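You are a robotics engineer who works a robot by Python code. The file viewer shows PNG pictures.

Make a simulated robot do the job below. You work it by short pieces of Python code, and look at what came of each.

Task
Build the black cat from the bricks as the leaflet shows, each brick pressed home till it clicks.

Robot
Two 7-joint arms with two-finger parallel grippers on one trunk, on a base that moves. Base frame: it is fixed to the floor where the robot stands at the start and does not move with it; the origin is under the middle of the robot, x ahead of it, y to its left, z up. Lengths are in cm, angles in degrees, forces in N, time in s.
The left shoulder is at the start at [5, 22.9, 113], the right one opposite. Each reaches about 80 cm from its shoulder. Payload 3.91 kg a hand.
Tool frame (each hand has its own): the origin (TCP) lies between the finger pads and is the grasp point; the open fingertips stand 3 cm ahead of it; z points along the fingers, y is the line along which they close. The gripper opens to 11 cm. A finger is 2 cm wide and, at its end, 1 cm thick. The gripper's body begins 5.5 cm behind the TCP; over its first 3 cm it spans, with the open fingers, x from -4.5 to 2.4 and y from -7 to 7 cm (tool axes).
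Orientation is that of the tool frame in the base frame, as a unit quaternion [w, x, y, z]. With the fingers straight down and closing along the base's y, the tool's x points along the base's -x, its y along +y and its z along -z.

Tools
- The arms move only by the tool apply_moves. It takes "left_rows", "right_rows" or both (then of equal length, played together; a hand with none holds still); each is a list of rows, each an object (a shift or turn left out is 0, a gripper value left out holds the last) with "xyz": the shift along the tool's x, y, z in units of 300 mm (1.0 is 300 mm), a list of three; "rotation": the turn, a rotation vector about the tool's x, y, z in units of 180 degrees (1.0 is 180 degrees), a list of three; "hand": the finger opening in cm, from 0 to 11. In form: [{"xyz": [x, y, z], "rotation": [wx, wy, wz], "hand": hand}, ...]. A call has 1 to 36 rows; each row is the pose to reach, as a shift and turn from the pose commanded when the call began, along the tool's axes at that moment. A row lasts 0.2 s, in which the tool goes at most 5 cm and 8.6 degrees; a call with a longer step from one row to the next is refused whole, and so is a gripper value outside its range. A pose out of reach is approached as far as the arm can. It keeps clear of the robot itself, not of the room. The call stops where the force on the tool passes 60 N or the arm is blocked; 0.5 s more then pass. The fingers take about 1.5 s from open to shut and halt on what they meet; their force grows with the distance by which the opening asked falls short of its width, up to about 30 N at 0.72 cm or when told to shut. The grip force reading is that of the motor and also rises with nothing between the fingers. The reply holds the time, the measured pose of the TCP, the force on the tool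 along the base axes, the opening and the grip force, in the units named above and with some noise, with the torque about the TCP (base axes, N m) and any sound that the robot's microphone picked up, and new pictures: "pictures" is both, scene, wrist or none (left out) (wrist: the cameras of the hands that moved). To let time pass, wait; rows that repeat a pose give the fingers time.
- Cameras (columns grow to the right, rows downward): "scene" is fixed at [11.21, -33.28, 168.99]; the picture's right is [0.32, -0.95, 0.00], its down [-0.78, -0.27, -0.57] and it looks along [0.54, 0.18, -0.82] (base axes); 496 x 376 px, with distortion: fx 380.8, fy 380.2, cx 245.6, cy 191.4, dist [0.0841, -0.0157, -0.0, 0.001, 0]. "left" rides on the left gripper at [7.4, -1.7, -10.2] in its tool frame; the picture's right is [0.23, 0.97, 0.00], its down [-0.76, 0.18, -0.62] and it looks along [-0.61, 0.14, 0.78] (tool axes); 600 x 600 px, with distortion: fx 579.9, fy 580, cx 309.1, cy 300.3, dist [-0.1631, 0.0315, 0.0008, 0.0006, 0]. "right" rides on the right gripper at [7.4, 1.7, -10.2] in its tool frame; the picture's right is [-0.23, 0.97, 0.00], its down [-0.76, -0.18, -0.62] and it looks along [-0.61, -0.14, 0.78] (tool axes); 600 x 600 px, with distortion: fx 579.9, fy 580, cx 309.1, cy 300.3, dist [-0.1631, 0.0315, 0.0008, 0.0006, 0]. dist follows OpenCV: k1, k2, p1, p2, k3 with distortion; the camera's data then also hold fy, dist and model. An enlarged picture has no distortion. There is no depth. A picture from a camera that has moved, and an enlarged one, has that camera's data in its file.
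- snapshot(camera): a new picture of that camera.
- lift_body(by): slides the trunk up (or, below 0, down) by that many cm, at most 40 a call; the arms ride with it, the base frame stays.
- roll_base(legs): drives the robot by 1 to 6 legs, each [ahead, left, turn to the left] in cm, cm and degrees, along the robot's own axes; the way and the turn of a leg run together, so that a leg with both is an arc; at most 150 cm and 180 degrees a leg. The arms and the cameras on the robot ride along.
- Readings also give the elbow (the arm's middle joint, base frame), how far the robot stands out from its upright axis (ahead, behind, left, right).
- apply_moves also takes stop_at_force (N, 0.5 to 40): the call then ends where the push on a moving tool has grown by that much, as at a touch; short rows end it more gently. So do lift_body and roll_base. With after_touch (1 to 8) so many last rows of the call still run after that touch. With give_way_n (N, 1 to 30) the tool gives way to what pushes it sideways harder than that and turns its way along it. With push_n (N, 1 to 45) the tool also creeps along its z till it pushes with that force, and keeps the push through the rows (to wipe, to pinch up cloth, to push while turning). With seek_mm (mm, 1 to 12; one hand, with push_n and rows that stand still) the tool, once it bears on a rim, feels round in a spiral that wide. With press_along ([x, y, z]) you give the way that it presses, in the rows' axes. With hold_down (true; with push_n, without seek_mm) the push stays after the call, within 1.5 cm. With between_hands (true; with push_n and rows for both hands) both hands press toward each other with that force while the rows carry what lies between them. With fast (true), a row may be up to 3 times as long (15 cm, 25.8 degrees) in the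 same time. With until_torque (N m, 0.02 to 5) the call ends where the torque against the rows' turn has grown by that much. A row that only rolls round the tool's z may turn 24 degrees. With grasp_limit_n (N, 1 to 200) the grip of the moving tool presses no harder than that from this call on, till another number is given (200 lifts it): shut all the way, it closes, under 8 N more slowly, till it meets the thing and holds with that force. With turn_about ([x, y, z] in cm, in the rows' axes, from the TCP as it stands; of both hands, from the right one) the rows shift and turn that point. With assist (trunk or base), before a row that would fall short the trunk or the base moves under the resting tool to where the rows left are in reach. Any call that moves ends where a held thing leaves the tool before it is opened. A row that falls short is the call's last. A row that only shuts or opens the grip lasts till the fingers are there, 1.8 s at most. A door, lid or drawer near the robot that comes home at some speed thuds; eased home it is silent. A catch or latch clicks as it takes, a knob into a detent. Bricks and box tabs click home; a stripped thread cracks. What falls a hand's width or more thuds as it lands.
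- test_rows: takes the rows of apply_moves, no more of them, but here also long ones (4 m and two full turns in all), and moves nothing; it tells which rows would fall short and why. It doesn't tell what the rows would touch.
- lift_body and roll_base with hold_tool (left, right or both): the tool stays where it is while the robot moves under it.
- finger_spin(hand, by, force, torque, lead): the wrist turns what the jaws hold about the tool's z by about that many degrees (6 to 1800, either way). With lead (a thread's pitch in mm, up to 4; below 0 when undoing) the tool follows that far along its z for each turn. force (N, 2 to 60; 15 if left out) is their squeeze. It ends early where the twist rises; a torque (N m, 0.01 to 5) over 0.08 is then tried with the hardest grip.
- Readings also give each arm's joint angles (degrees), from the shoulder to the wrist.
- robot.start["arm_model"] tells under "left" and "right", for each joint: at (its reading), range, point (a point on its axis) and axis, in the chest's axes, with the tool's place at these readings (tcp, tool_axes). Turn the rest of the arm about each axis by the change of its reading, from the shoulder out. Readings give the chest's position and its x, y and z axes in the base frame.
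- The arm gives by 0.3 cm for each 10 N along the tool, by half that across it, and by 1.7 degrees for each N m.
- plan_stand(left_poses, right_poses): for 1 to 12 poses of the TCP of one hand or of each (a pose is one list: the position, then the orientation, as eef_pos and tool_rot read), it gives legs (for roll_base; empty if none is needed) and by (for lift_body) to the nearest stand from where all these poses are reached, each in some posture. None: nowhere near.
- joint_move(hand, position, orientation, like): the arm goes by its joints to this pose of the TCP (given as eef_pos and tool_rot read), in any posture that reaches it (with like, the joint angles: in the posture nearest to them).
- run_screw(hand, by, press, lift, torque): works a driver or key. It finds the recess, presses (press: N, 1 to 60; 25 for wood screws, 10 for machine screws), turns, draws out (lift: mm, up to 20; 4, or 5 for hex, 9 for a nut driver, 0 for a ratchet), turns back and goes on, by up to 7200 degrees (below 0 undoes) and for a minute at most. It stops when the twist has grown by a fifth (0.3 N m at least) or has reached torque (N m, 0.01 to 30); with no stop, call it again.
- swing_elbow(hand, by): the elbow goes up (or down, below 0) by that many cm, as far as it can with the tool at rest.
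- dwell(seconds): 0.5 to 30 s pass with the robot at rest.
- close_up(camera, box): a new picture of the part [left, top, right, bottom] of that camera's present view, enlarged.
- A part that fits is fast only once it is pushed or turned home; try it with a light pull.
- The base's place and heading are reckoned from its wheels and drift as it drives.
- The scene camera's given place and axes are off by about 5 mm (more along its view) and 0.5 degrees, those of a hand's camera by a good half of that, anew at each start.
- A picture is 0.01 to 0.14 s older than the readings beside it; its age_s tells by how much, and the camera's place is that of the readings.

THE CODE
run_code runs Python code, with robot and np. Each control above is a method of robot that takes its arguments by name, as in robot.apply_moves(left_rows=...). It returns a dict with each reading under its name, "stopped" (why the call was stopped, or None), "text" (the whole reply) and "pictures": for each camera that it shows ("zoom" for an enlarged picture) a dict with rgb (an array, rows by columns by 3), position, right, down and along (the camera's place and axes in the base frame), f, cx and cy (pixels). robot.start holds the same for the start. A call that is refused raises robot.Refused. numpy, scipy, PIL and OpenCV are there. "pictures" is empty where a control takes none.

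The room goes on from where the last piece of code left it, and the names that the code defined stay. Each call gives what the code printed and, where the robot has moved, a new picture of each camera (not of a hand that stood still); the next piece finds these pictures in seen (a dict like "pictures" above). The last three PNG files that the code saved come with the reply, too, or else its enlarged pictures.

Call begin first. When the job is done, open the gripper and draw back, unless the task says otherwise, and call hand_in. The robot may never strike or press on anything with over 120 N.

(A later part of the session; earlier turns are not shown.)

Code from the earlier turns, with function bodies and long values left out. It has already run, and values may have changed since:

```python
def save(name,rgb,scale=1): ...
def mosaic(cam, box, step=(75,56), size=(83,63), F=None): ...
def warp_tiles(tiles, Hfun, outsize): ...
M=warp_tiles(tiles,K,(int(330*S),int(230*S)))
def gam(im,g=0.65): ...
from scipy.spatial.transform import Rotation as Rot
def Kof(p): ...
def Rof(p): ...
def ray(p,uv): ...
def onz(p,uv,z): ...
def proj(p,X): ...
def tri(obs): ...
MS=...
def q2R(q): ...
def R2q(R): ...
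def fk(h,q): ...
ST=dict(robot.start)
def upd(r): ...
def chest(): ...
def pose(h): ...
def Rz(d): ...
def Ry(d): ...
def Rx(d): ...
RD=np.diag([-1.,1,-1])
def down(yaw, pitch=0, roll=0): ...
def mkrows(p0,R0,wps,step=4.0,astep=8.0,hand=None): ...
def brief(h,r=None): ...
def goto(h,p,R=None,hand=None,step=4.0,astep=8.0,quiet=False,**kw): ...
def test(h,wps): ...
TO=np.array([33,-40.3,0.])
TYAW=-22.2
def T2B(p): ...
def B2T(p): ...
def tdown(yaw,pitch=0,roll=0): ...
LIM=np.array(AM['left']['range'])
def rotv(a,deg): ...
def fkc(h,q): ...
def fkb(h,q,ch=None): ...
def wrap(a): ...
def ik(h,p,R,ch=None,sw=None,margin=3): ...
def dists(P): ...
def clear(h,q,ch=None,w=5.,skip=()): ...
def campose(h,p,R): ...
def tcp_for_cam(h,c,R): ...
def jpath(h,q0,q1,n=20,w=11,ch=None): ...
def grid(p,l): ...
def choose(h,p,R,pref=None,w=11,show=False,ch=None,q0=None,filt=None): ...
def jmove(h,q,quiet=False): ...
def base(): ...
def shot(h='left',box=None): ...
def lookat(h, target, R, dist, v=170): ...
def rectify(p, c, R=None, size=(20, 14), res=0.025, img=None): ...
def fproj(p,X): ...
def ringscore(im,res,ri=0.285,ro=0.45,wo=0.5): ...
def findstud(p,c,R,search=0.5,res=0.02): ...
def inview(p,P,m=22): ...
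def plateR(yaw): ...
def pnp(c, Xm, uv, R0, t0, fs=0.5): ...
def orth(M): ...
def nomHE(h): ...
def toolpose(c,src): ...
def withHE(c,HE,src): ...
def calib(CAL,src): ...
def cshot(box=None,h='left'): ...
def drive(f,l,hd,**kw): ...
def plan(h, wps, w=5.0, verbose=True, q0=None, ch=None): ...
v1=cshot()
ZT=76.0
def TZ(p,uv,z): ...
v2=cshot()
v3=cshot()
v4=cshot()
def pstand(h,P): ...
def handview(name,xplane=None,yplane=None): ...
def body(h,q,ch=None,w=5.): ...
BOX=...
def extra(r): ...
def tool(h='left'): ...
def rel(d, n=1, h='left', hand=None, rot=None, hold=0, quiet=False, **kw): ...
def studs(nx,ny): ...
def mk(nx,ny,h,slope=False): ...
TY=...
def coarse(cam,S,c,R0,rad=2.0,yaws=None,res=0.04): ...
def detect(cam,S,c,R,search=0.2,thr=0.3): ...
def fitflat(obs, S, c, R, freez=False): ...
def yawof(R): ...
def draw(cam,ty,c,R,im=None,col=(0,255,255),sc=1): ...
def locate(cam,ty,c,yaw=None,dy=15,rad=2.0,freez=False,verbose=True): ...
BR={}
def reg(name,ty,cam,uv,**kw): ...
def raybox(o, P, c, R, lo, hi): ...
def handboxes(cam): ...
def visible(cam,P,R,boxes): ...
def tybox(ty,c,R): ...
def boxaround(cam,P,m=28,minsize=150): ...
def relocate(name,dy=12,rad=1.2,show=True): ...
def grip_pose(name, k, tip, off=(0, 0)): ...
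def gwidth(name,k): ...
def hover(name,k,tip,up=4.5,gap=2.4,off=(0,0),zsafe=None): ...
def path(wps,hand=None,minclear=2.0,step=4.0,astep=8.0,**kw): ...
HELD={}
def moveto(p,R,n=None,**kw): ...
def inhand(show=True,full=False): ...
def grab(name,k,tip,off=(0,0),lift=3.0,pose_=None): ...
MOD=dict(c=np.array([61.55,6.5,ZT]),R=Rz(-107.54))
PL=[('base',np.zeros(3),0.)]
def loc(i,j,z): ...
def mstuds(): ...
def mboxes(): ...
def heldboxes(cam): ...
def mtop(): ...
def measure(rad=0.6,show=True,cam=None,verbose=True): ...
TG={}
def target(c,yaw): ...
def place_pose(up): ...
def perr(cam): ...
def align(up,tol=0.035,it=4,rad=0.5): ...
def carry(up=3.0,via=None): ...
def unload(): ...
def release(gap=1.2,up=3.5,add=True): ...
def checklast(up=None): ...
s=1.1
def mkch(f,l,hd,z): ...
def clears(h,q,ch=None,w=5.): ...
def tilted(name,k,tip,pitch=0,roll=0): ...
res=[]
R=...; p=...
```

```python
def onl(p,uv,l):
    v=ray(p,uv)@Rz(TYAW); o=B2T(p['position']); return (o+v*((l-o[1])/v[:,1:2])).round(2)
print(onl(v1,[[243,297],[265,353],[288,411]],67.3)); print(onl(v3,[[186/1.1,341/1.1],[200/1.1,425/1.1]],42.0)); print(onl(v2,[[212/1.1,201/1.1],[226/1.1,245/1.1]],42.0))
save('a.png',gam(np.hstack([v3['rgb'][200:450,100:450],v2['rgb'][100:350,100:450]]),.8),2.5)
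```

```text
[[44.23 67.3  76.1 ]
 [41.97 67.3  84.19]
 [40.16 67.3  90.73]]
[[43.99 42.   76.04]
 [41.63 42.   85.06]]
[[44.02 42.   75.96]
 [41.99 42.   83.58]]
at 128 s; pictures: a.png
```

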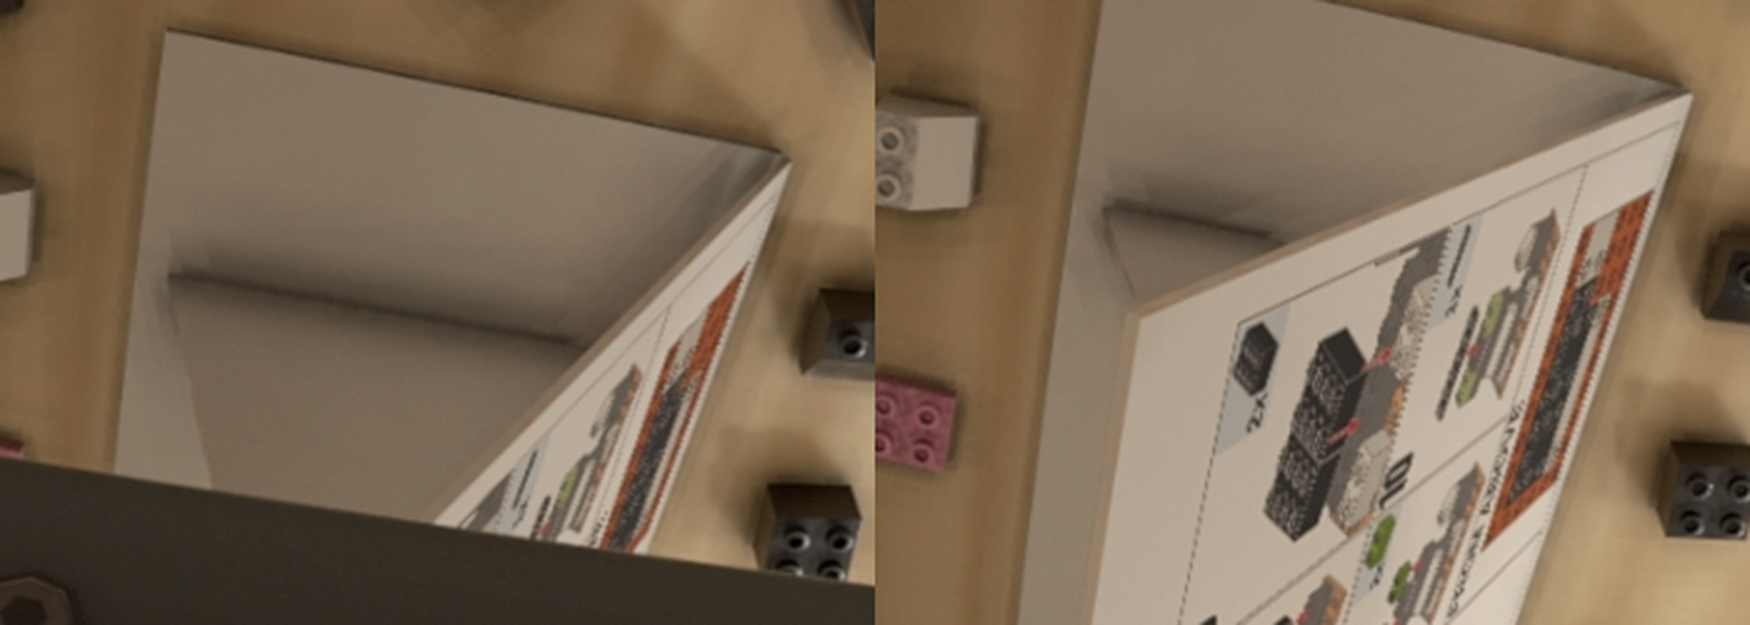

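```python
_d0=dists
def dists(P):
    d=_d0(P); V=np.array([[26.5,76],[44.1,76],[38.4,97.3]]); X=P[:,[0,2]]; dd=[];inside=np.ones(len(P),bool)
    for i in range(3):
        a,b=V[i],V[(i+1)%3]; e=b-a; t=np.clip((X-a)@e/(e@e),0,1); dd.append(np.linalg.norm(X-a-t[:,None]*e,axis=1))
        inside&=(e[0]*(X-a)[:,1]-e[1]*(X-a)[:,0])>0
    d2=np.where(inside,0,np.min(dd,0)); dl=np.minimum(np.abs(P[:,1]-42),np.abs(P[:,1]-67.3))
    d['gusset']=np.hypot(d2,dl)-0.15
    return d
def mincl(c): return min([v[0] for v in c.values()]+[6])
import itertools,time
t0=time.time(); res=[]
for bl,z,(k,pitch,roll) in itertools.product((28,40,52),(108,118,128),[(0,0,-2),(0,20,-3),(0,35,-4),(0,48,-4),(0,60,-4),(-1,0,0),(-1,-5,0)]):
    p,R=tilted('pink',k,0.15,pitch,roll); ch=mkch(-19,bl,-80,z)
    so=ik('left',p,R,ch,sw=np.arange(90,300,15))
    if so:
        L=[(clears('left',q,ch),a,q.round()) for a,q in so]; c,a,q=max(L,key=lambda x:min([v[0] for k_,v in x[0].items() if k_!='bwall']+[6]))
        res.append((min([v[0] for k_,v in c.items() if k_!='bwall']+[6]),bl,z,k,pitch,roll,a,q,c))
res.sort(key=lambda x:-x[0]); print(time.time()-t0)
for r_ in res[:22]: print(*r_)
```

```text
4.729038238525391
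2.3 52 118 -1 -5 0 165 [ -4. 102. -72.  72. 156. -38.  11.] {'bwall': (0.9, 'body'), 'frame': (2.8, 'fore'), 'leaf': (2.3, 'fore')}
2.3 52 128 -1 -5 0 165 [  24.   83. -102.   53.  157.  -37.    8.] {'bwall': (0.9, 'body'), 'frame': (2.9, 'fore'), 'leaf': (2.3, 'fore')}
2.2 40 118 -1 -5 0 195 [ 159.   80.   97.   67. -160.  -40.  -29.] {'bwall': (0.9, 'body'), 'frame': (4.1, 'fore'), 'leaf': (2.2, 'fore')}
1.9 40 128 -1 -5 0 195 [   8.   81. -112.   46.   18.   41.  154.] {'bwall': (0.9, 'body'), 'frame': (4.1, 'fore'), 'leaf': (1.9, 'fore')}
1.6 52 128 -1 0 0 165 [  27.   85. -104.   61.  152.  -28.   12.] {'bwall': (2.0, 'body'), 'frame': (3.9, 'fore'), 'leaf': (1.6, 'fore')}
1.4 52 118 -1 0 0 165 [  0. 104. -76.  78. 151. -29.  15.] {'bwall': (2.0, 'body'), 'frame': (3.9, 'fore'), 'leaf': (1.4, 'fore')}
1.3 40 118 -1 0 0 195 [ 163.   77.   93.   73. -153.  -32.  -36.] {'bwall': (2.0, 'body'), 'frame': (4.8, 'fore'), 'leaf': (1.3, 'fore')}
1.3 40 128 -1 0 0 195 [  14.   84. -117.   54. -155.  -32.  -32.] {'bwall': (2.0, 'body'), 'frame': (4.8, 'fore'), 'leaf': (1.3, 'fore')}
1.3 52 108 -1 -5 0 195 [ 146.   57.  113.   82. -159.  -43.  -18.] {'bwall': (0.9, 'body'), 'frame': (4.1, 'fore'), 'leaf': (1.3, 'fore')}
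1.2 40 108 -1 -5 0 195 [-12. 116. -93.  77.  19.  46. 150.] {'bwall': (0.9, 'body'), 'frame': (4.4, 'fore'), 'leaf': (1.2, 'fore')}
1.2 52 118 0 0 -2 180 [150.  72. 122.  80.   0.  23. -95.] {'bwall': (1.2, 'body'), 'frame': (4.6, 'fore'), 'leaf': (1.2, 'fore')}
1.2 52 128 0 0 -2 165 [  27.   86. -105.   63.  150.  -24.  105.] {'bwall': (1.2, 'body'), 'frame': (4.4, 'fore'), 'leaf': (1.2, 'fore')}
1.1 28 108 0 35 -4 285 [ 57.  45. 116.  87. -82. -55.  32.] {'bwall': (1.9, 'body'), 'leaf': (1.1, 'fore'), 'gusset': (1.4, 'body')}
1.0 40 128 0 0 -2 195 [  17.   85. -119.   57. -152.  -28.   54.] {'bwall': (1.2, 'body'), 'frame': (5.2, 'fore'), 'leaf': (1.0, 'fore')}
0.9 40 118 0 0 -2 195 [ 164.   77.   92.   75. -150.  -29.   50.] {'bwall': (1.2, 'body'), 'frame': (5.3, 'fore'), 'leaf': (0.9, 'fore')}
0.5 28 108 0 48 -4 225 [111.  60. 120.  86. 157. -18. 115.] {'bwall': (2.0, 'body'), 'leaf': (1.2, 'fore'), 'gusset': (0.5, 'body')}
0.5 28 118 0 48 -4 255 [  61.   51.  144.   72. -141.  -22.   80.] {'bwall': (2.0, 'body'), 'leaf': (1.9, 'fore'), 'gusset': (0.5, 'body')}
0.5 40 108 0 48 -4 255 [  83.   33.  119.   88. -136.  -34.   77.] {'bwall': (2.0, 'body'), 'leaf': (1.0, 'fore'), 'gusset': (0.5, 'body')}
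0.5 40 108 -1 0 0 195 [ -11.  118.  -94.   83. -156.  -38.  -35.] {'bwall': (2.0, 'body'), 'frame': (5.2, 'fore'), 'leaf': (0.5, 'fore')}
0.4 52 108 -1 0 0 165 [  4. 119. -78.  87. 154. -36.  14.] {'bwall': (2.0, 'body'), 'frame': (4.4, 'fore'), 'leaf': (0.4, 'fore')}
0.3 28 118 -1 -5 0 225 [  -3.   87. -129.   49. -129.  -57.  -50.] {'bwall': (0.9, 'body'), 'frame': (5.0, 'fore'), 'leaf': (0.3, 'fore')}
0.2 52 108 0 0 -2 180 [165.  57. 108.  90.   0.  30. -95.] {'bwall': (1.2, 'body'), 'frame': (5.1, 'fore'), 'leaf': (0.2, 'fore')}
at 128 s; pictures: none, as the robot has not moved
```

```python
def R2B(p): c,Rc=chest(); return np.r_[(c+Rc@np.array([p[0],p[1],0]))[:2],p[2]]
p0,R0=tool(); path([(np.r_[p0[:2],100],R0)])
r=upd(robot.lift_body(by=ST['trunk travel left (down, up)'][1]-0.3)); print(ST['chest position'],r['stopped'])
path([(R2B([30,42,113]),tdown(110))],hand=5.6); brief('left')
drive(-35,50,-22.4); drive(-35,52,-80); print(ST['stands out'],clear('left',ST['left_joint angles']))
drive(-22,52,-80); print(ST['stands out'],clear('left',ST['left_joint angles']))
```

```text
[17.67, 4.68, 128.06] None
left pos [68.49, 13.44, 113.25] F [-0.3, 0.0, -0.1] w 5.66 g 0.1 q [63.1, 99.6, -57.2, 125.1, -82.9, 92.5, -20.7] elb [57.33, 41.15, 130.65] stopped None
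base [-35.348  50.227 -22.5  ] None
base [-34.499  51.957 -80.   ] None
[38.7, 29.5, 60.0, 45.0] (20.4, 'rwall', 'cam')
base [-21.85   51.664 -79.9  ] None
[38.8, 29.5, 60.1, 45.0] (16.3, 'leaf', 'finger')
at 139 s; pictures: scene, right, left
```

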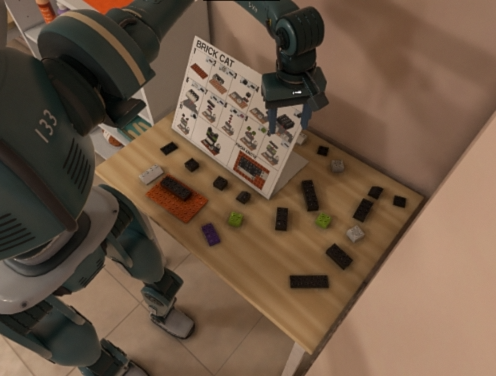

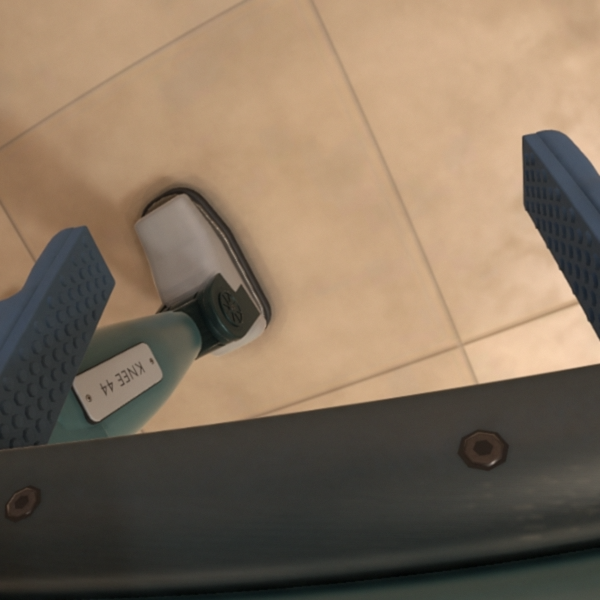

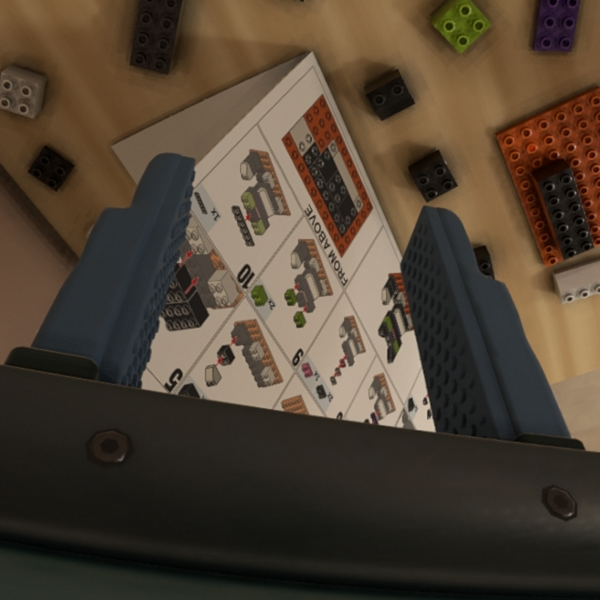

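```python
def reloc(names,cam=None,rad=1.2,apply=True):
    global TO,TYAW
    cam=cam or cshot(); A=[];B=[]
    for n in names:
        b=BR[n]; t=TY[b['ty']]; S=t['S'][visible(cam,b['c']+t['S']@b['R'].T,b['R'],handboxes(cam)+heldboxes(cam))]
        if len(S)<len(t['S']): print(n,'partly hidden'); continue
        c,R,s=coarse(cam,S,b['c'],b['R'],rad,np.arange(-4,4.1,1.)); I,U,sc=detect(cam,S,c,R)
        if len(I)<len(S) or sc.mean()<0.55: print(n,'weak'); continue
        c,R,e=fitflat([(cam,I,U)],S,c,R); print(n,(c-b['c']).round(2),'%.1f'%wrap(yawof(R)-yawof(b['R'])),'%.2f'%sc.mean())
        A.append(b['c']+S@b['R'].T); B.append(c+S@R.T)
    A=np.vstack(A)[:,:2];B=np.vstack(B)[:,:2]; a,b=A.mean(0),B.mean(0); H=(A-a).T@(B-b); th=np.degrees(np.arctan2(H[0,1]-H[1,0],H[0,0]+H[1,1]))
    if np.ptp(A,axis=0).max()<8: th=0
    Q=Rz(th); t=np.r_[b,0]-Q@np.r_[a,0]; print('drift',(b-a).round(2),'turn %.2f'%th)
    if apply: shiftall(Q,t,th)
def shiftall(Q,t,th):
    global TO,TYAW
    for o in list(BR.values())+[MOD]: o['c']=Q@o['c']+t; o['R']=Q@o['R']
    TO=Q@TO+t; TYAW+=th
reloc(['greenA','b22b','slopeA','p22a','w22a']); print(base())
drive(-19,52,base()[2],stop_at_force=5)
```

```text
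greenA partly hidden
b22b [0.4 0.5 0. ] 0.6 0.91
slopeA [0.48 0.48 0.  ] 0.8 0.98
p22a [0.51 0.69 0.  ] 0.1 0.89
w22a partly hidden
drift [0.46 0.57] turn 0.35
[-21.996  51.297 -80.25 ]
base [-21.964  51.299 -80.25 ] stopped in leg 1: the robot was blocked (the scanner: something stands in the base's way); the commanded pose is now the measured one
  >> stopped in leg 1: the robot was blocked (the scanner: something stands in the base's way); the commanded pose is now the measured one
at 141 s; pictures: scene
```

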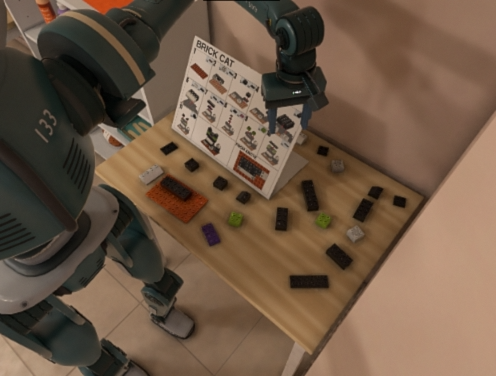

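```python
path([(T2B([30,24,108]),tdown(40))]); path([(T2B([33,20,94]),tdown(-20,5))]); w1=cshot(); brief('left')
path([(T2B([44,24,94]),tdown(-60,5))],minclear=1.5); w2=cshot(); brief('left')
save('a.png',gam(np.hstack([w1['rgb'][:450],w2['rgb'][:450]]),.7),1.6)
```

```text
jump at [ 30.  24. 108.] [ 73.  95. -71. 117. -88.  91. -31.] [ -3.  93.  -1. 108. -88.  85. -42.]
left pos [71.36, -33.62, 94.07] F [-1.3, 0.4, 0.1] w 5.66 g 0.1 q [47.8, 77.6, -67.9, 92.6, -105.0, 70.0, -103.4] elb [81.37, -6.48, 123.03] stopped None
left pos [83.62, -34.27, 94.04] F [-0.1, 1.1, 0.5] w 5.66 g 0.0 q [45.1, 81.5, -66.6, 72.9, -90.9, 63.3, -169.4] elb [82.3, -4.67, 124.03] stopped None
at 147 s; pictures: scene, left, a.png
```

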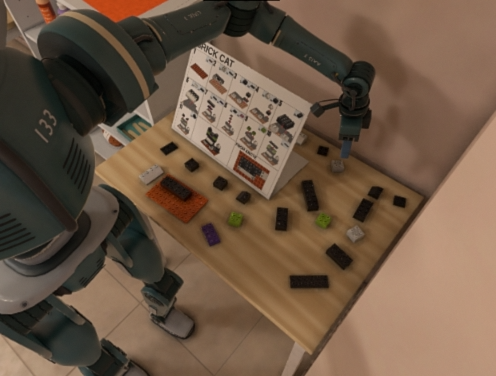

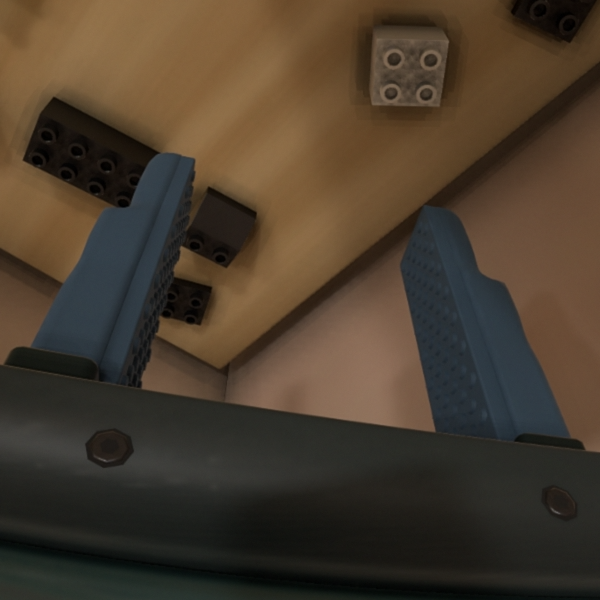

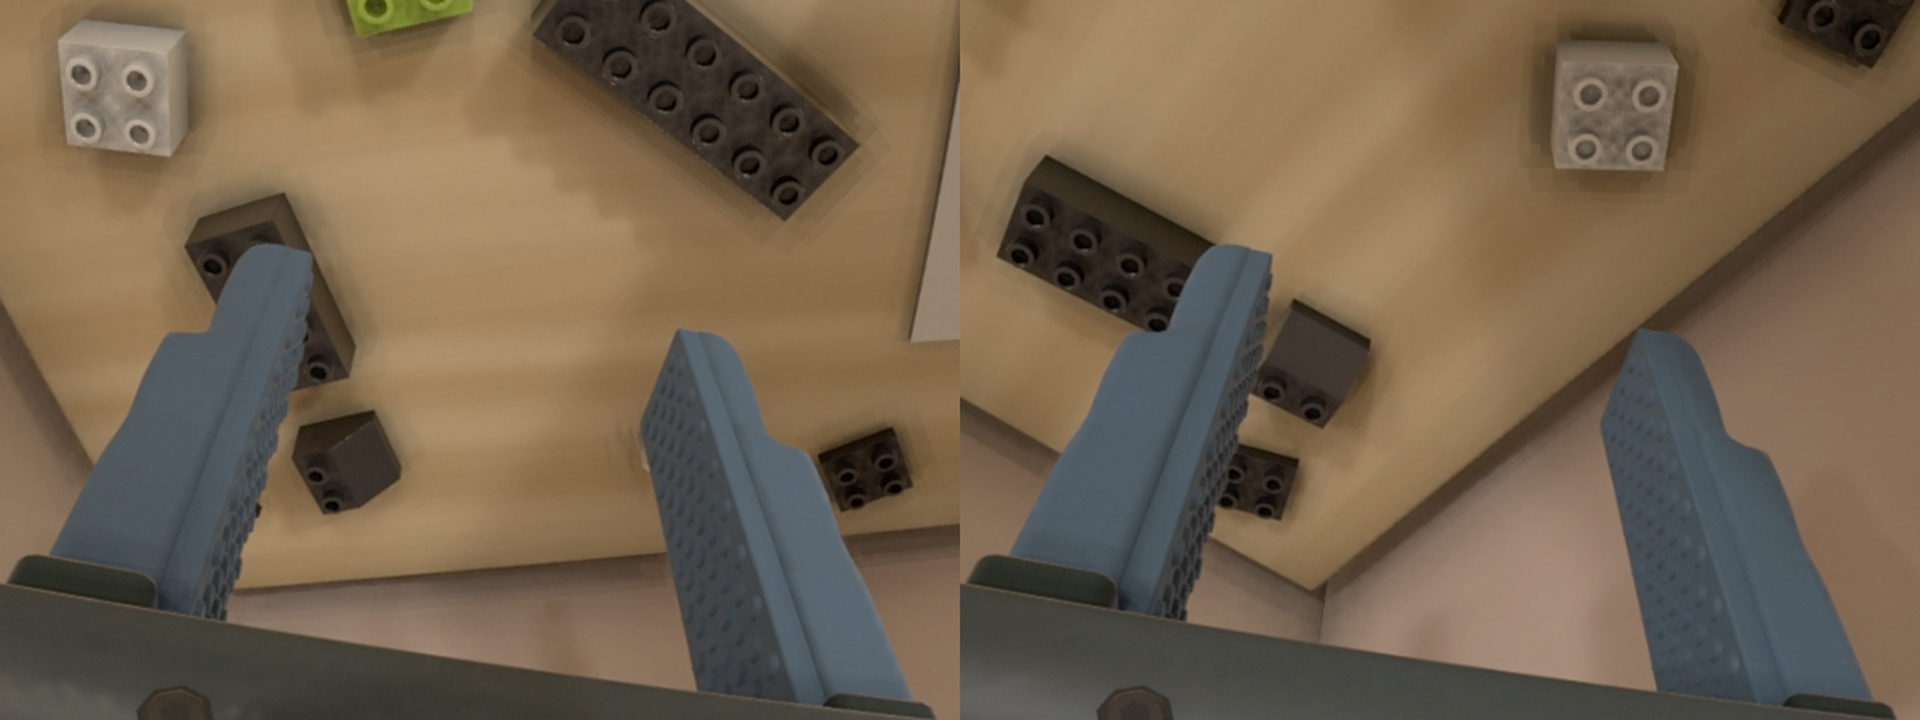

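```python
z1=cshot([160,300,280,420])
path([(T2B([33,14,92]),tdown(-25,18))],hand=9); c_=cshot(); uv=fproj(c_,T2B([58,-0.5,78]))[0]; print(uv)
z2=cshot([uv[0]-60,uv[1]-60,uv[0]+60,uv[1]+60])
save('a.png',gam(np.hstack([z1['rgb'],z2['rgb']]),.7),1.5)
```

```text
[205.625 339.923]
at 149 s; pictures: scene, left, a.png
```

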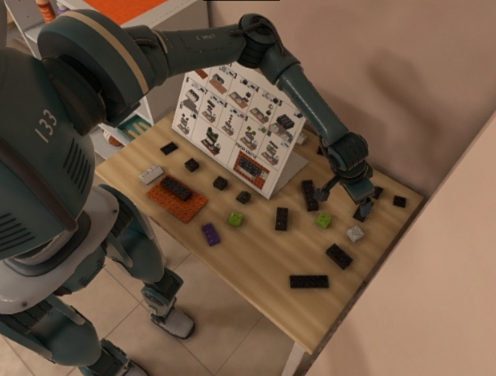

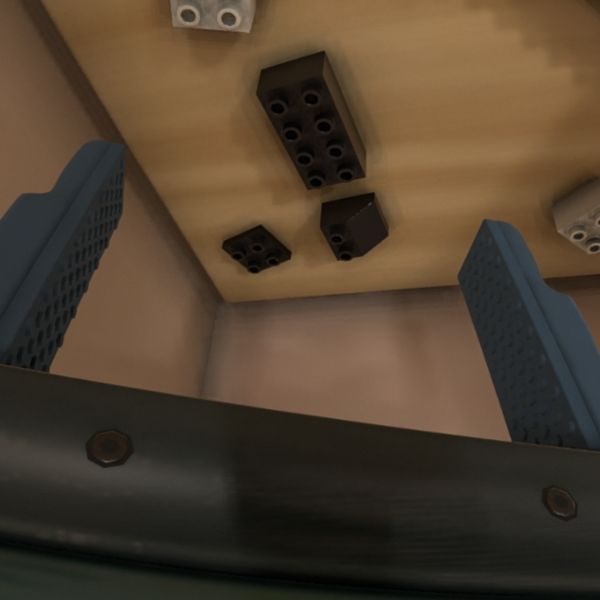

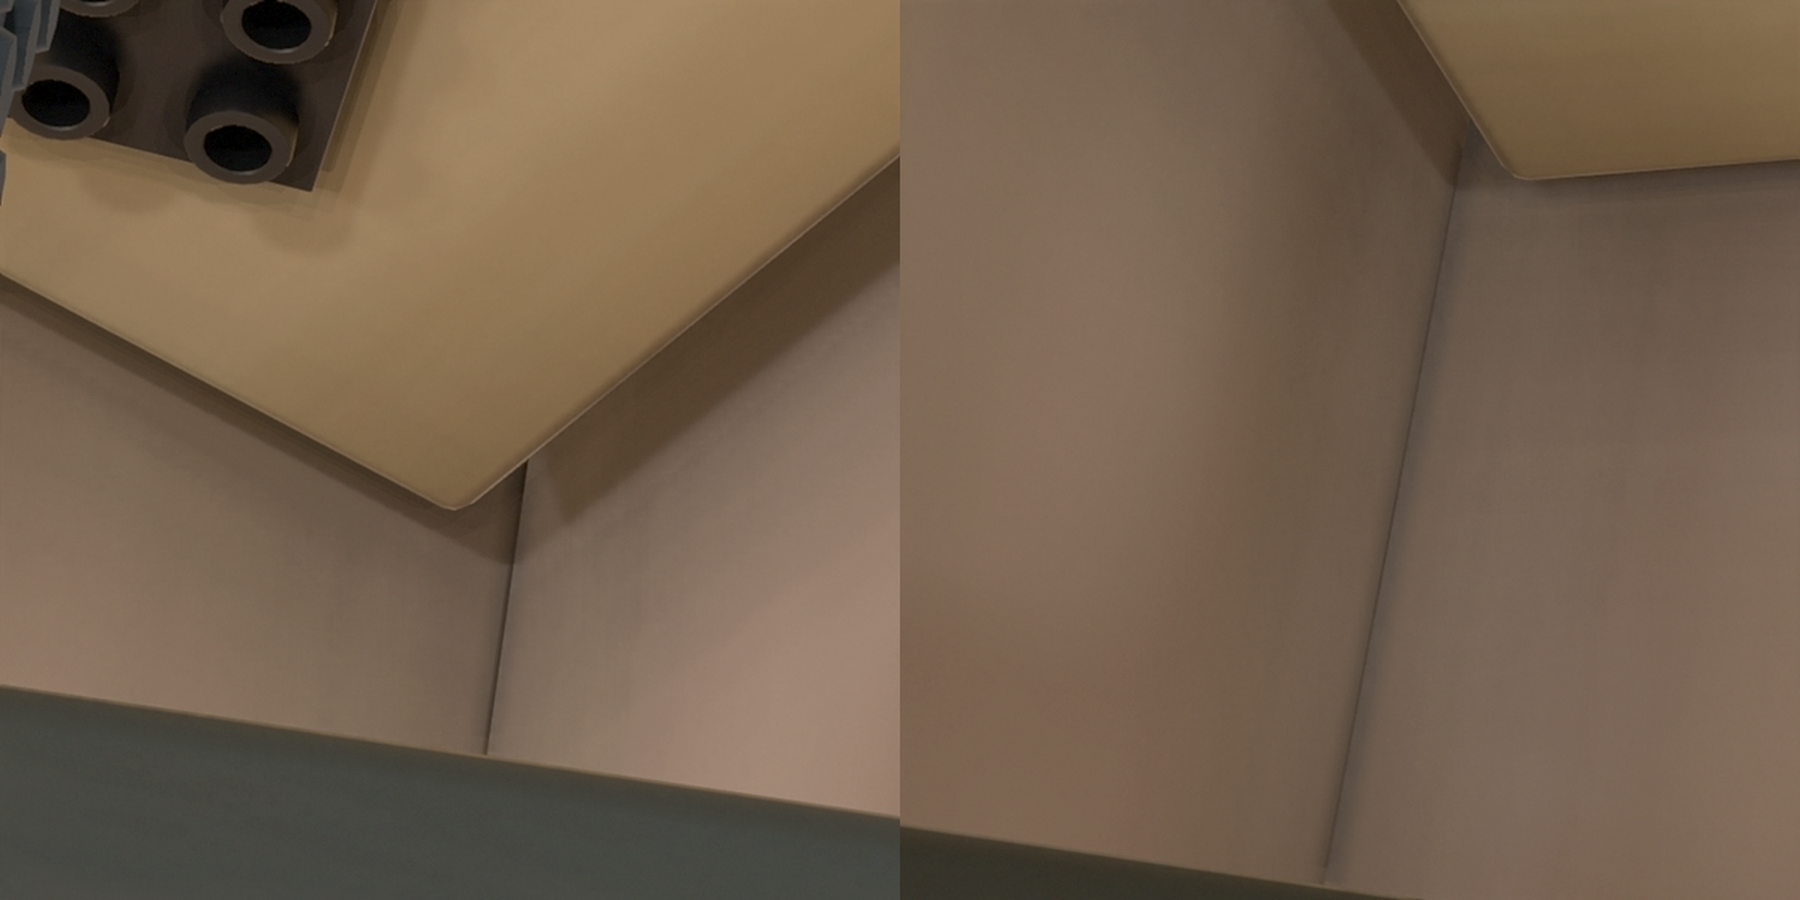

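```python
def vline(obs):
    A=[];b=[]
    for p,uvs in obs:
        o=B2T(p['position'])
        for v in ray(p,np.array(uvs)/1.5)@Rz(TYAW):
            n=np.array([-v[1],v[0]]); n/=np.linalg.norm(n); A.append(n); b.append(n@o[:2])
    x=np.linalg.lstsq(np.array(A),np.array(b),rcond=None)[0]; return x,np.array(A)@x-b
print(vline([(z1,[[527,470],[487,745]]),(z2,[[1452-900,190],[1326-900,870]])]))
print('table corner',TZ(z1,np.array([455,511])/1.5,ZT),TZ(z2,np.array([1521-900,181])/1.5,ZT))
print('back edge',TZ(w2,[[226,366],[400,226],[598,66]],ZT),'right edge',TZ(w2,[[2,250]],ZT),TZ(c_,[[52,2]],ZT))
reg('p22b','p22',c_,[257,247],rad=0.8); reg('b24b','b24',c_,[312,135],rad=0.8); reg('slopeB','s22',c_,[352,238],yaw=-172+TYAW,rad=1.0)
```

```text
(array([58.031, -0.047]), array([-0.008,  0.008,  0.015, -0.015]))
table corner [[56.28  1.49 76.  ]] [[56.17  1.55 76.  ]]
back edge [[56.4   2.08 76.  ]
 [56.05 19.12 76.  ]
 [55.72 32.55 76.  ]] right edge [[39.2   0.97 76.  ]] [[32.11  1.31 76.  ]]
p22b p22 T [49.97  5.71 76.  ] yawT 23.3 n 4 / 4 score 0.83 err 0.12 max 0.16
b24b b24 T [40.28 11.58 76.  ] yawT -171.1 n 8 / 8 score 1.02 err 0.10 max 0.14
slopeB s22 T [47.9  12.35 76.  ] yawT -170.5 n 2 / 2 score 0.90 err 0.06 max 0.06
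at 149 s; pictures: none, as the robot has not moved
```

```python
BOX['bwall']=([58.03,-90,0],[90,200,250]); BOX['rwall']=([-0.5,-90,0],[70,-0.05,250])
_d1=dists
def dists(P):
    d=_d1(P); d['bwall']=58.03-0.021*P[:,1]-P[:,0]; return d
def tilted(name,k,tip,pitch=0,roll=0,off=(0,0)):
    # roll is about the horizontal forward axis, pitch about the closing line
    b=BR[name]; R=Rz(yawof(b['R'])+90*k)@Rx(roll)@Ry(-pitch)@RD
    return b['c']+b['R']@[off[0],off[1],tip]-3.0*R[:,2],R
def clears(h,q,ch=None,w=5.):
    P,r,nm=body(h,q,ch,w); out={}; nm=np.array(nm)
    for k,d in dists(P).items():
        d=d-r
        if k=='table': d=np.where(nm=='finger',9,d)
        for grp,m in(('arm',(nm=='upper')|(nm=='fore')),('hand',~((nm=='upper')|(nm=='fore')))):
            v=d[m].min()
            if v<6: out[k+':'+grp]=round(float(v),1)
    return out
def armcl(c): return min([v for k,v in c.items() if k.endswith('arm')]+[6])
def search(name,opts,stands,tip,top=12,sw=np.arange(60,300,15)):
    res=[]
    for (bf,bl,hd,z),(k,pitch,roll) in itertools.product(stands,opts):
        p,R=tilted(name,k,tip+abs(np.sin(np.radians(pitch))),pitch,roll); ch=mkch(bf,bl,hd,z)
        so=ik('left',p,R,ch,sw=sw,margin=8)
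        if so:
            L=[(clears('left',q,ch),a,q.round()) for a,q in so]; c,a,q=max(L,key=lambda x:armcl(x[0]))
            res.append((armcl(c),(bf,bl,hd,z),(k,pitch,roll),a,q,c,[int(x[1]) for x in L if armcl(x[0])>2]))
    res.sort(key=lambda x:-x[0])
    for r_ in res[:top]: print(*r_)
    return res
stands=[(-22.5,bl,hd,z) for bl,hd in((20,-88),(28,-84),(36,-80)) for z in(106,114,122)]
res=search('pink',[(2,-50,1),(2,-58,1),(2,-65,1)],stands,0.1,top=16)
```

```text
4.8 (-22.5, 20, -88, 106) (2, -58, 1) 240 [ 79.  81. 136.  63.  -6.  28.  99.] {'table:hand': 2.1, 'bwall:arm': 4.8, 'bwall:hand': 1.6, 'leaf:arm': 5.1, 'gusset:hand': 0.8} [210, 210, 225, 225, 225, 225, 240]
4.8 (-22.5, 20, -88, 106) (2, -65, 1) 225 [104.  85. 125.  62. 136. -35. -53.] {'table:hand': 0.9, 'bwall:arm': 4.8, 'bwall:hand': 1.7, 'leaf:arm': 5.5, 'gusset:hand': 0.6} [210, 210, 225, 225]
4.8 (-22.5, 28, -84, 106) (2, -58, 1) 255 [ 76.  57. 126.  72.  22.  33.  88.] {'table:hand': 2.1, 'bwall:arm': 4.8, 'bwall:hand': 1.6, 'leaf:arm': 4.9, 'gusset:hand': 0.8} [225, 225, 240, 255, 270, 270, 285, 285]
4.8 (-22.5, 28, -84, 106) (2, -65, 1) 240 [ 84.  62. 132.  70. -16.  36. 117.] {'table:hand': 0.9, 'bwall:arm': 4.8, 'bwall:hand': 1.7, 'leaf:arm': 5.5, 'gusset:hand': 0.6} [210, 210, 225, 225, 240, 255, 270, 270, 285, 285]
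4.8 (-22.5, 28, -84, 114) (2, -65, 1) 285 [  38.   46.  134.   56. -136.  -46.  -86.] {'table:hand': 0.9, 'bwall:arm': 4.8, 'bwall:hand': 1.7, 'leaf:arm': 4.9, 'gusset:hand': 0.6} [285, 285]
4.6 (-22.5, 36, -80, 106) (2, -65, 1) 270 [  67.   36.  117.   72. -148.  -48.  -87.] {'table:hand': 0.9, 'bwall:arm': 4.8, 'bwall:hand': 1.7, 'leaf:arm': 4.6, 'gusset:hand': 0.6} [225, 225, 240, 255, 270, 270, 285, 285]
4.3 (-22.5, 20, -88, 114) (2, -65, 1) 225 [  -1.   78. -129.   46.  137.  -41.  -51.] {'table:hand': 0.9, 'bwall:arm': 4.8, 'bwall:hand': 1.7, 'leaf:arm': 4.3, 'gusset:hand': 0.6} [195, 195, 195, 195, 210, 210, 210, 210, 225, 225]
4.0 (-22.5, 28, -84, 114) (2, -58, 1) 285 [  40.   47.  133.   60. -124.  -44.  -98.] {'table:hand': 2.1, 'bwall:arm': 4.8, 'bwall:hand': 1.6, 'leaf:arm': 4.0, 'gusset:hand': 0.8} [285, 285]
3.9 (-22.5, 28, -84, 106) (2, -50, 1) 285 [  53.   51.  119.   74. -107.  -49. -124.] {'table:hand': 3.4, 'bwall:arm': 4.7, 'bwall:hand': 1.6, 'leaf:arm': 3.9, 'gusset:hand': 1.1} [240, 255, 255, 270, 270, 285, 285]
3.6 (-22.5, 36, -80, 106) (2, -58, 1) 270 [  70.   37.  115.   75. -138.  -47.  -98.] {'table:hand': 2.1, 'bwall:arm': 4.8, 'bwall:hand': 1.6, 'leaf:arm': 3.6, 'gusset:hand': 0.8} [240, 255, 270, 270, 285, 285]
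3.3 (-22.5, 20, -88, 106) (2, -50, 1) 240 [ 95.  83. 119.  64.  13.  28.  79.] {'table:hand': 3.4, 'bwall:arm': 4.7, 'bwall:hand': 1.6, 'leaf:arm': 3.3, 'gusset:hand': 1.1} [225, 225, 240]
3.1 (-22.5, 20, -88, 114) (2, -58, 1) 225 [  -3.   82. -127.   49.  146.  -35.  -60.] {'table:hand': 2.1, 'bwall:arm': 4.8, 'bwall:hand': 1.6, 'leaf:arm': 3.1, 'gusset:hand': 0.8} [210, 210, 210, 210, 225, 225]
3.1 (-22.5, 36, -80, 114) (2, -65, 1) 270 [  56.   39.  128.   58. -152.  -51.  -75.] {'table:hand': 0.9, 'bwall:arm': 4.8, 'bwall:hand': 1.7, 'leaf:arm': 3.1, 'gusset:hand': 0.6} [255, 270, 270, 285, 285]
2.6 (-22.5, 28, -84, 114) (2, -50, 1) 270 [  51.   55.  137.   63. -128.  -39. -106.] {'table:hand': 3.4, 'bwall:arm': 4.7, 'bwall:hand': 1.6, 'leaf:arm': 2.6, 'gusset:hand': 1.1} [270, 270, 285, 285]
2.3 (-22.5, 36, -80, 114) (2, -58, 1) 270 [  59.   39.  126.   63. -142.  -47.  -85.] {'table:hand': 2.1, 'bwall:arm': 4.8, 'bwall:hand': 1.6, 'leaf:arm': 2.3, 'gusset:hand': 0.8} [255, 270, 270, 285, 285]
2.2 (-22.5, 36, -80, 106) (2, -50, 1) 285 [  61.   36.  107.   77. -111.  -56. -115.] {'table:hand': 3.4, 'bwall:arm': 4.7, 'bwall:hand': 1.6, 'leaf:arm': 2.2, 'gusset:hand': 1.1} [270, 270, 285, 285]
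at 149 s; pictures: none, as the robot has not moved
```

```python
stands=[(-22.5,31,-84,116)]
for n,tip,opts in [('w22a',.6,[(0,0,0),(-1,0,0),(0,15,0)]),('p22a',.1,[(0,15,0),(0,25,0),(1,0,0),(1,20,4)]),('slopeB',.5,[(2,0,0),(2,15,0),(-1,0,0)]),('p22b',.1,[(-1,15,0),(-1,25,0),(0,15,-8)]),('b24b',.6,[(2,0,0)]),('ws22',.7,[(2,25,0),(2,35,0),(2,42,0)])]:
    print(n,wrap(yawof(BR[n]['R'])-TYAW).round()); search(n,opts,stands,tip,sw=np.arange(60,220,15))
```

```text
w22a 43.0
6 (-22.5, 31, -84, 116) (0, 15, 0) 165 [-12. 109. -62.  85. 116. -27. 103.] {'bwall:hand': 5.0} [135, 135, 150, 150, 165, 165, 180, 180, 180, 180, 195, 195, 210, 210]
5.0 (-22.5, 31, -84, 116) (0, 0, 0) 195 [ 131.   66.  127.   74. -154.  -34.   30.] {'bwall:arm': 5.0, 'bwall:hand': 3.2, 'leaf:arm': 5.3} [165, 165, 180, 180, 195, 195, 195, 195, 210, 210]
5.0 (-22.5, 31, -84, 116) (-1, 0, 0) 195 [ 131.   66.  127.   74. -154.  -34.  -60.] {'bwall:arm': 5.0, 'bwall:hand': 2.9, 'leaf:arm': 5.3, 'leaf:hand': 4.3} [165, 165, 180, 180, 195, 195, 195, 195, 210, 210]
p22a 23.0
1.8 (-22.5, 31, -84, 116) (0, 25, 0) 210 [119.  61. 126.  89. -70. -12. -68.] {'bwall:hand': 3.9, 'leaf:arm': 1.8, 'leaf:hand': 3.9} []
1.7 (-22.5, 31, -84, 116) (1, 0, 0) 210 [ 117.   72.  126.   64. -137.  -44.   85.] {'bwall:arm': 2.2, 'bwall:hand': -1.0, 'leaf:arm': 1.7} []
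1.2 (-22.5, 31, -84, 116) (0, 15, 0) 210 [ 121.   64.  123.   81. -117.  -21.  -23.] {'bwall:hand': 3.0, 'leaf:arm': 1.2, 'leaf:hand': 5.3} []
-1.9 (-22.5, 31, -84, 116) (1, 20, 4) 120 [-55.  77.  22.  44. 100. -79. 140.] {'bwall:arm': -1.9, 'bwall:hand': -3.4, 'leaf:arm': -1.1} []
slopeB -171.0
6 (-22.5, 31, -84, 116) (2, 0, 0) 135 [-19.  96. -29.  68. 118. -49.  60.] {'bwall:hand': 4.9} [60, 60, 75, 75, 90, 90, 105, 105, 135, 135, 150, 150, 165]
6 (-22.5, 31, -84, 116) (2, 15, 0) 120 [  79.   96. -116.   83.   78.  -52.   89.] {'rwall:hand': 5.8} [60, 60, 75, 75, 90, 90, 105, 105, 120, 120, 135, 135, 150, 150, 165, 165, 180, 180]
6 (-22.5, 31, -84, 116) (-1, 0, 0) 135 [-19.  96. -29.  68. 118. -49. 150.] {'rwall:hand': 2.2, 'bwall:hand': 3.8} [60, 60, 75, 75, 90, 90, 105, 105, 135, 135, 150, 150, 165]
p22b 23.0
6 (-22.5, 31, -84, 116) (-1, 15, 0) 120 [-29.  87.  -7.  66. 108. -42. -14.] {'rwall:hand': 2.8, 'bwall:hand': 2.7} [60, 60, 75, 90, 105, 120, 135, 135, 150, 150, 165]
6 (-22.5, 31, -84, 116) (-1, 25, 0) 135 [ 15.  94. -64.  73. 129. -22. -26.] {'rwall:hand': 3.6, 'bwall:hand': 3.3} [60, 60, 75, 90, 105, 135, 135, 150, 165]
2.4 (-22.5, 31, -84, 116) (0, 15, -8) 60 [ -6.  56.  19.  72.  40. -80.  84.] {'rwall:arm': 2.4, 'rwall:hand': -1.2, 'bwall:hand': 5.5, 'leaf:arm': 5.2} [60, 60, 75, 75, 90, 90, 105, 105, 120, 120, 150, 150]
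b24b -171.0
6 (-22.5, 31, -84, 116) (2, 0, 0) 120 [  70.   98. -107.   89.   94.  -54.   82.] {'rwall:hand': 5.6} [60, 60, 75, 75, 90, 90, 120, 120, 135, 135, 150, 150, 165, 165, 180, 210]
ws22 -90.0
3.5 (-22.5, 31, -84, 116) (2, 35, 0) 210 [105.  68. 139.  65. -11.  39. -70.] {'bwall:arm': 3.5, 'bwall:hand': 1.3, 'leaf:arm': 3.9, 'gusset:hand': 2.2} [195, 195, 210]
3.0 (-22.5, 31, -84, 116) (2, 42, 0) 180 [-52. 101. -37.  63. 123. -53. 136.] {'table:hand': 4.7, 'bwall:arm': 3.5, 'bwall:hand': 1.3, 'leaf:arm': 3.0, 'gusset:hand': 2.3} [180, 180]
1.6 (-22.5, 31, -84, 116) (2, 25, 0) 210 [115.  70. 128.  67.   5.  35. -87.] {'bwall:arm': 3.4, 'bwall:hand': 1.2, 'leaf:arm': 1.6, 'gusset:hand': 2.2} []
at 149 s; pictures: none, as the robot has not moved
```

```python
def swivel(h='left',q=None):
    q=ST[h+'_joint angles'] if q is None else q; p,R,S,E,W=fkc(h,q); s=1 if h=='left' else -1
    u=(W-S)/np.linalg.norm(W-S); dn=np.array([0,0,-1.]); dn=dn-u*(dn@u); dn/=np.linalg.norm(dn); sd=np.cross(u,dn)*s
    return float((np.degrees(np.arctan2((E-S)@sd,(E-S)@dn))+60)%360-60)
def ikfree(p,R,sw):
    global LIM
    L=LIM; LIM=np.array([[-181,181]]*3+[list(L[3])]+[[-181,181]]*3)
    try: so=ik('left',p,R,sw=sw,margin=0)
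    finally: LIM=L
    d={}
    for a,q in so: d.setdefault(a,q)
    return list(d.values())
def predict(p,R,w=None,ds=8):
    s=swivel(); so=ikfree(p,R,[s-ds,s+ds]); out={}
    if not so: return {'reach':-9}
    for q in so:
        for k,v in clears('left',q,w=w or ST['left_gripper_width']).items(): out[k]=min(v,out.get(k,9))
    return out
def now(): print('T',B2T(tool()[0]).round(2),'sw %.0f'%swivel(),'q',ST['left_joint angles'],clears('left',ST['left_joint angles'],w=ST['left_gripper_width']),'F',ST['left_force'])
def spath(wps,arm=2.0,hnd=1.0,chunk=6.0,hand=None,step=2.5,**kw):
    for pb,Rb in wps:
        pa,Ra=tool(); rv=Rot.from_matrix(Ra.T@Rb).as_rotvec(); n=max(1,int(np.ceil(max(np.linalg.norm(pb-pa)/chunk,np.degrees(np.linalg.norm(rv))/25))))
        for k in range(1,n+1):
            for t in (k-.5,k):
                p=pa+(pb-pa)*t/n; R=Ra@Rot.from_rotvec(rv*t/n).as_matrix(); c=predict(p,R,hand)
                bad=[k_ for k_,v in c.items() if v<(arm if k_.endswith('arm') else hnd)]
                if bad: now(); raise AssertionError(('too near',B2T(p).round(1),c))
            p0,R0=tool(); rows=mkrows(p0,R0,[(p,R)],step,7,hand)
            t=robot.test_rows(left_rows=rows)['text']; assert 'every row is in reach' in t,t
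            r=upd(robot.apply_moves(left_rows=rows,**kw)); extra(r)
            if r['stopped']: now(); raise AssertionError(r['stopped'])
    now()
def swing(by):
    r=upd(robot.swing_elbow(hand='left',by=by)); extra(r); now()
spath([(T2B([30,28,100]),tdown(30))])
drive(-22.7,40,base()[2]); r=upd(robot.lift_body(by=-5)); now()
swing(10)
```

```text
T [30.04 27.86 99.94] sw 105 q [47.6, 95.1, -67.6, 111.3, -94.2, 70.2, -52.3] {} F [0.0, 0.4, -0.7]
base [-22.707  39.851 -79.85 ] None
T [29.32 16.49 94.89] sw 105 q [46.4, 95.1, -66.6, 111.3, -94.2, 70.1, -52.4] {} F [0.4, 0.6, -0.2]
T [29.31 16.58 94.87] sw 132 q [-16.8, 113.9, -20.2, 111.3, -78.1, 47.6, -54.1] {} F [-0.6, -0.9, 0.7]
at 157 s; pictures: scene, right, left
```

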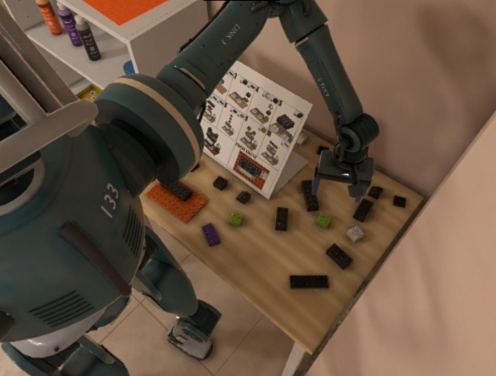

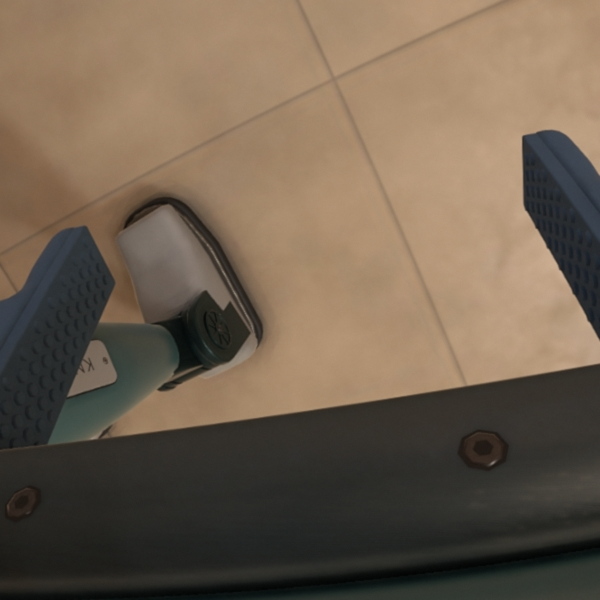

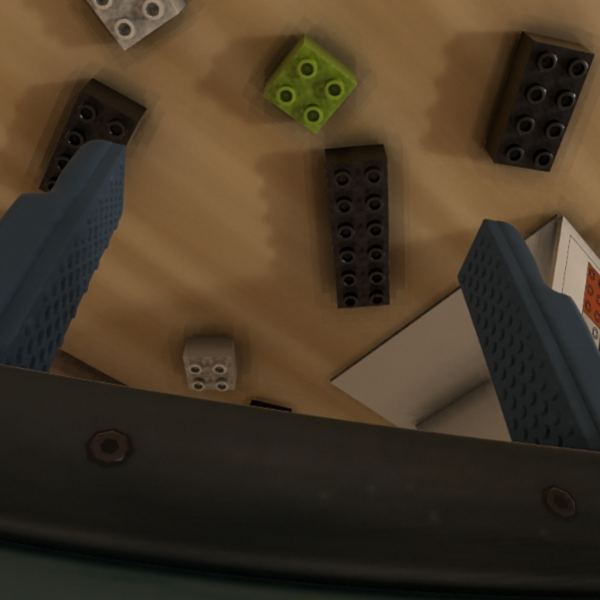

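```python
reloc(['greenB','b26a','b24a','w22a'])
for pit in(10,20,30):
    p,R=tilted('w22a',0,.9,pit); print(pit,predict(p,R,5.6),predict(p+[0,0,5],R,5.6))
```

```text
greenB [-0.19  0.02  0.  ] 0.2 1.07
b26a [-0.2   0.06  0.  ] 0.3 0.99
b24a [-0.04 -0.06  0.  ] 0.1 1.08
w22a partly hidden
drift [-0.14  0.01] turn 0.04
10 {'bwall:hand': 4.4, 'leaf:arm': 0.9} {'bwall:hand': 4.4, 'leaf:arm': 3.9}
20 {'bwall:hand': 5.4, 'leaf:arm': 2.6} {'bwall:hand': 5.4, 'leaf:arm': 5.0}
30 {'bwall:hand': 5.5, 'leaf:arm': 4.3} {'bwall:hand': 5.5}
at 157 s; pictures: none, as the robot has not moved
```

```python
def tgrab(name,k,tip,pitch,roll=0,off=(0,0),gap=2.4,back=5.0,arm=2.0,hnd=1.0,lift=4.0):
    w=min(11,gwidth(name,k)+gap); p,R=tilted(name,k,tip,pitch,roll,off); p0,R0=tool(); pv=p-back*R[:,2]; pv[2]=max(pv[2],p[2]+3.2)
    zs=max(p0[2],pv[2])
    spath([(np.r_[pv[:2],zs],R),(pv,R)],hand=w,arm=arm,hnd=hnd)
    assert relocate(name)
    p,R=tilted(name,k,tip,pitch,roll,off); c=predict(p,R); print(c)
    assert all(v>=(arm if k_.endswith('arm') else hnd) for k_,v in c.items())
    grab(name,k,tip,lift=lift,pose_=(p,R))
def held_pose(cb,Rb):
    R=Rb@HELD['R'].T; return np.array(cb)-R@HELD['c'],R
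def putdown(spot,toolyaw,gap=1.6,up=4.5,**kw):
    # brick flat at the spot, tool's forward direction at toolyaw (table frame)
    R0=Rz(0)@HELD['R'].T; y0=yawof(R0)
    y0=np.degrees(np.arctan2(R0[1,1],R0[0,1]))-90
    Rb=Rz(toolyaw+TYAW-y0); cb=T2B([spot[0],spot[1],ZT]); p,R=held_pose(cb,Rb); p0,_=tool(); zs=max(p0[2],p[2]+4.0)
    spath([(np.r_[p[:2],zs],R),(p+[0,0,0.8],R)],**kw)
    r=rel([0,0,-1.3],10,stop_at_force=2.5,quiet=True); p1,R1=tool(); print('underside at %.2f'%(p1+R1@HELD['c'])[2],r['stopped'] is not None)
    assert abs((p1+R1@HELD['c'])[2]-ZT)<0.3
    c=p1+R1@HELD['c']; c[2]=ZT; name=HELD['name']; BR[name].update(c=c,R=Rz(yawof(R1@HELD['R'])))
    rel([0,0,0],hand=min(11,ST['left_gripper_width']+gap),quiet=True); HELD.clear()
    rel([0,0,1.5],1,quiet=True); rel(np.array([0,0,up-3.5])-2.5*R1[:,2],2,quiet=True); print(relocate(name))
def extra(r):
    known=('t:','left_','right_','trunk travel','robot x','stands out','chest ','left joints allow','stops so far')
    for l in r['text'].split('\n'):
        if not l.startswith(known) and 'changed by as much as was asked' not in l: print('  >>',l)
tgrab('w22a',0,0.8,25)
```

```text
T [46.2  23.26 84.24] sw 156 q [-66.1, 115.2, 0.4, 78.1, -83.2, 42.9, -47.9] {} F [0.6, 0.1, 0.4]
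w22a T [48.83 25.79 76.  ] yawT 43.1 moved [0.12 0.04 0.  ] n 4 / 4 score 1.00 err max 0.05
{'bwall:hand': 5.3, 'leaf:arm': 5.7}
  >> left hand out of reach, approached as far as the arm can: row 1 (row 1: joint 1 at its end (1 is at the shoulder); short by 1.9 cm and 0.0 degrees)
  >> left hand out of reach, approached as far as the arm can: row 1 (row 1: joint 1 at its end (1 is at the shoulder); short by 1.3 cm and 0.0 degrees)
  >> left hand out of reach, approached as far as the arm can: row 1 (row 1: joint 1 at its end (1 is at the shoulder); short by 1.7 cm and 0.0 degrees)
z 84.28 F [0.8, 0.3, 0.6] M [0.01, 0.0, -0.06] w 0.01 g 23.5 None
Traceback (most recent call last):
  File "code63", line 26, in <module>
    tgrab('w22a',0,0.8,25)
    ~~~~~^^^^^^^^^^^^^^^^^
  File "code63", line 8, in tgrab
    grab(name,k,tip,lift=lift,pose_=(p,R))
    ~~~~^^^^^^^^^^^^^^^^^^^^^^^^^^^^^^^^^^
  File "code44", line 27, in grab
    assert abs(r['left_gripper_width']-gwidth(name,k))<0.4
           ^^^^^^^^^^^^^^^^^^^^^^^^^^^^^^^^^^^^^^^^^^^^^^^
AssertionError
at 165 s; pictures: scene, left, loc.png
```

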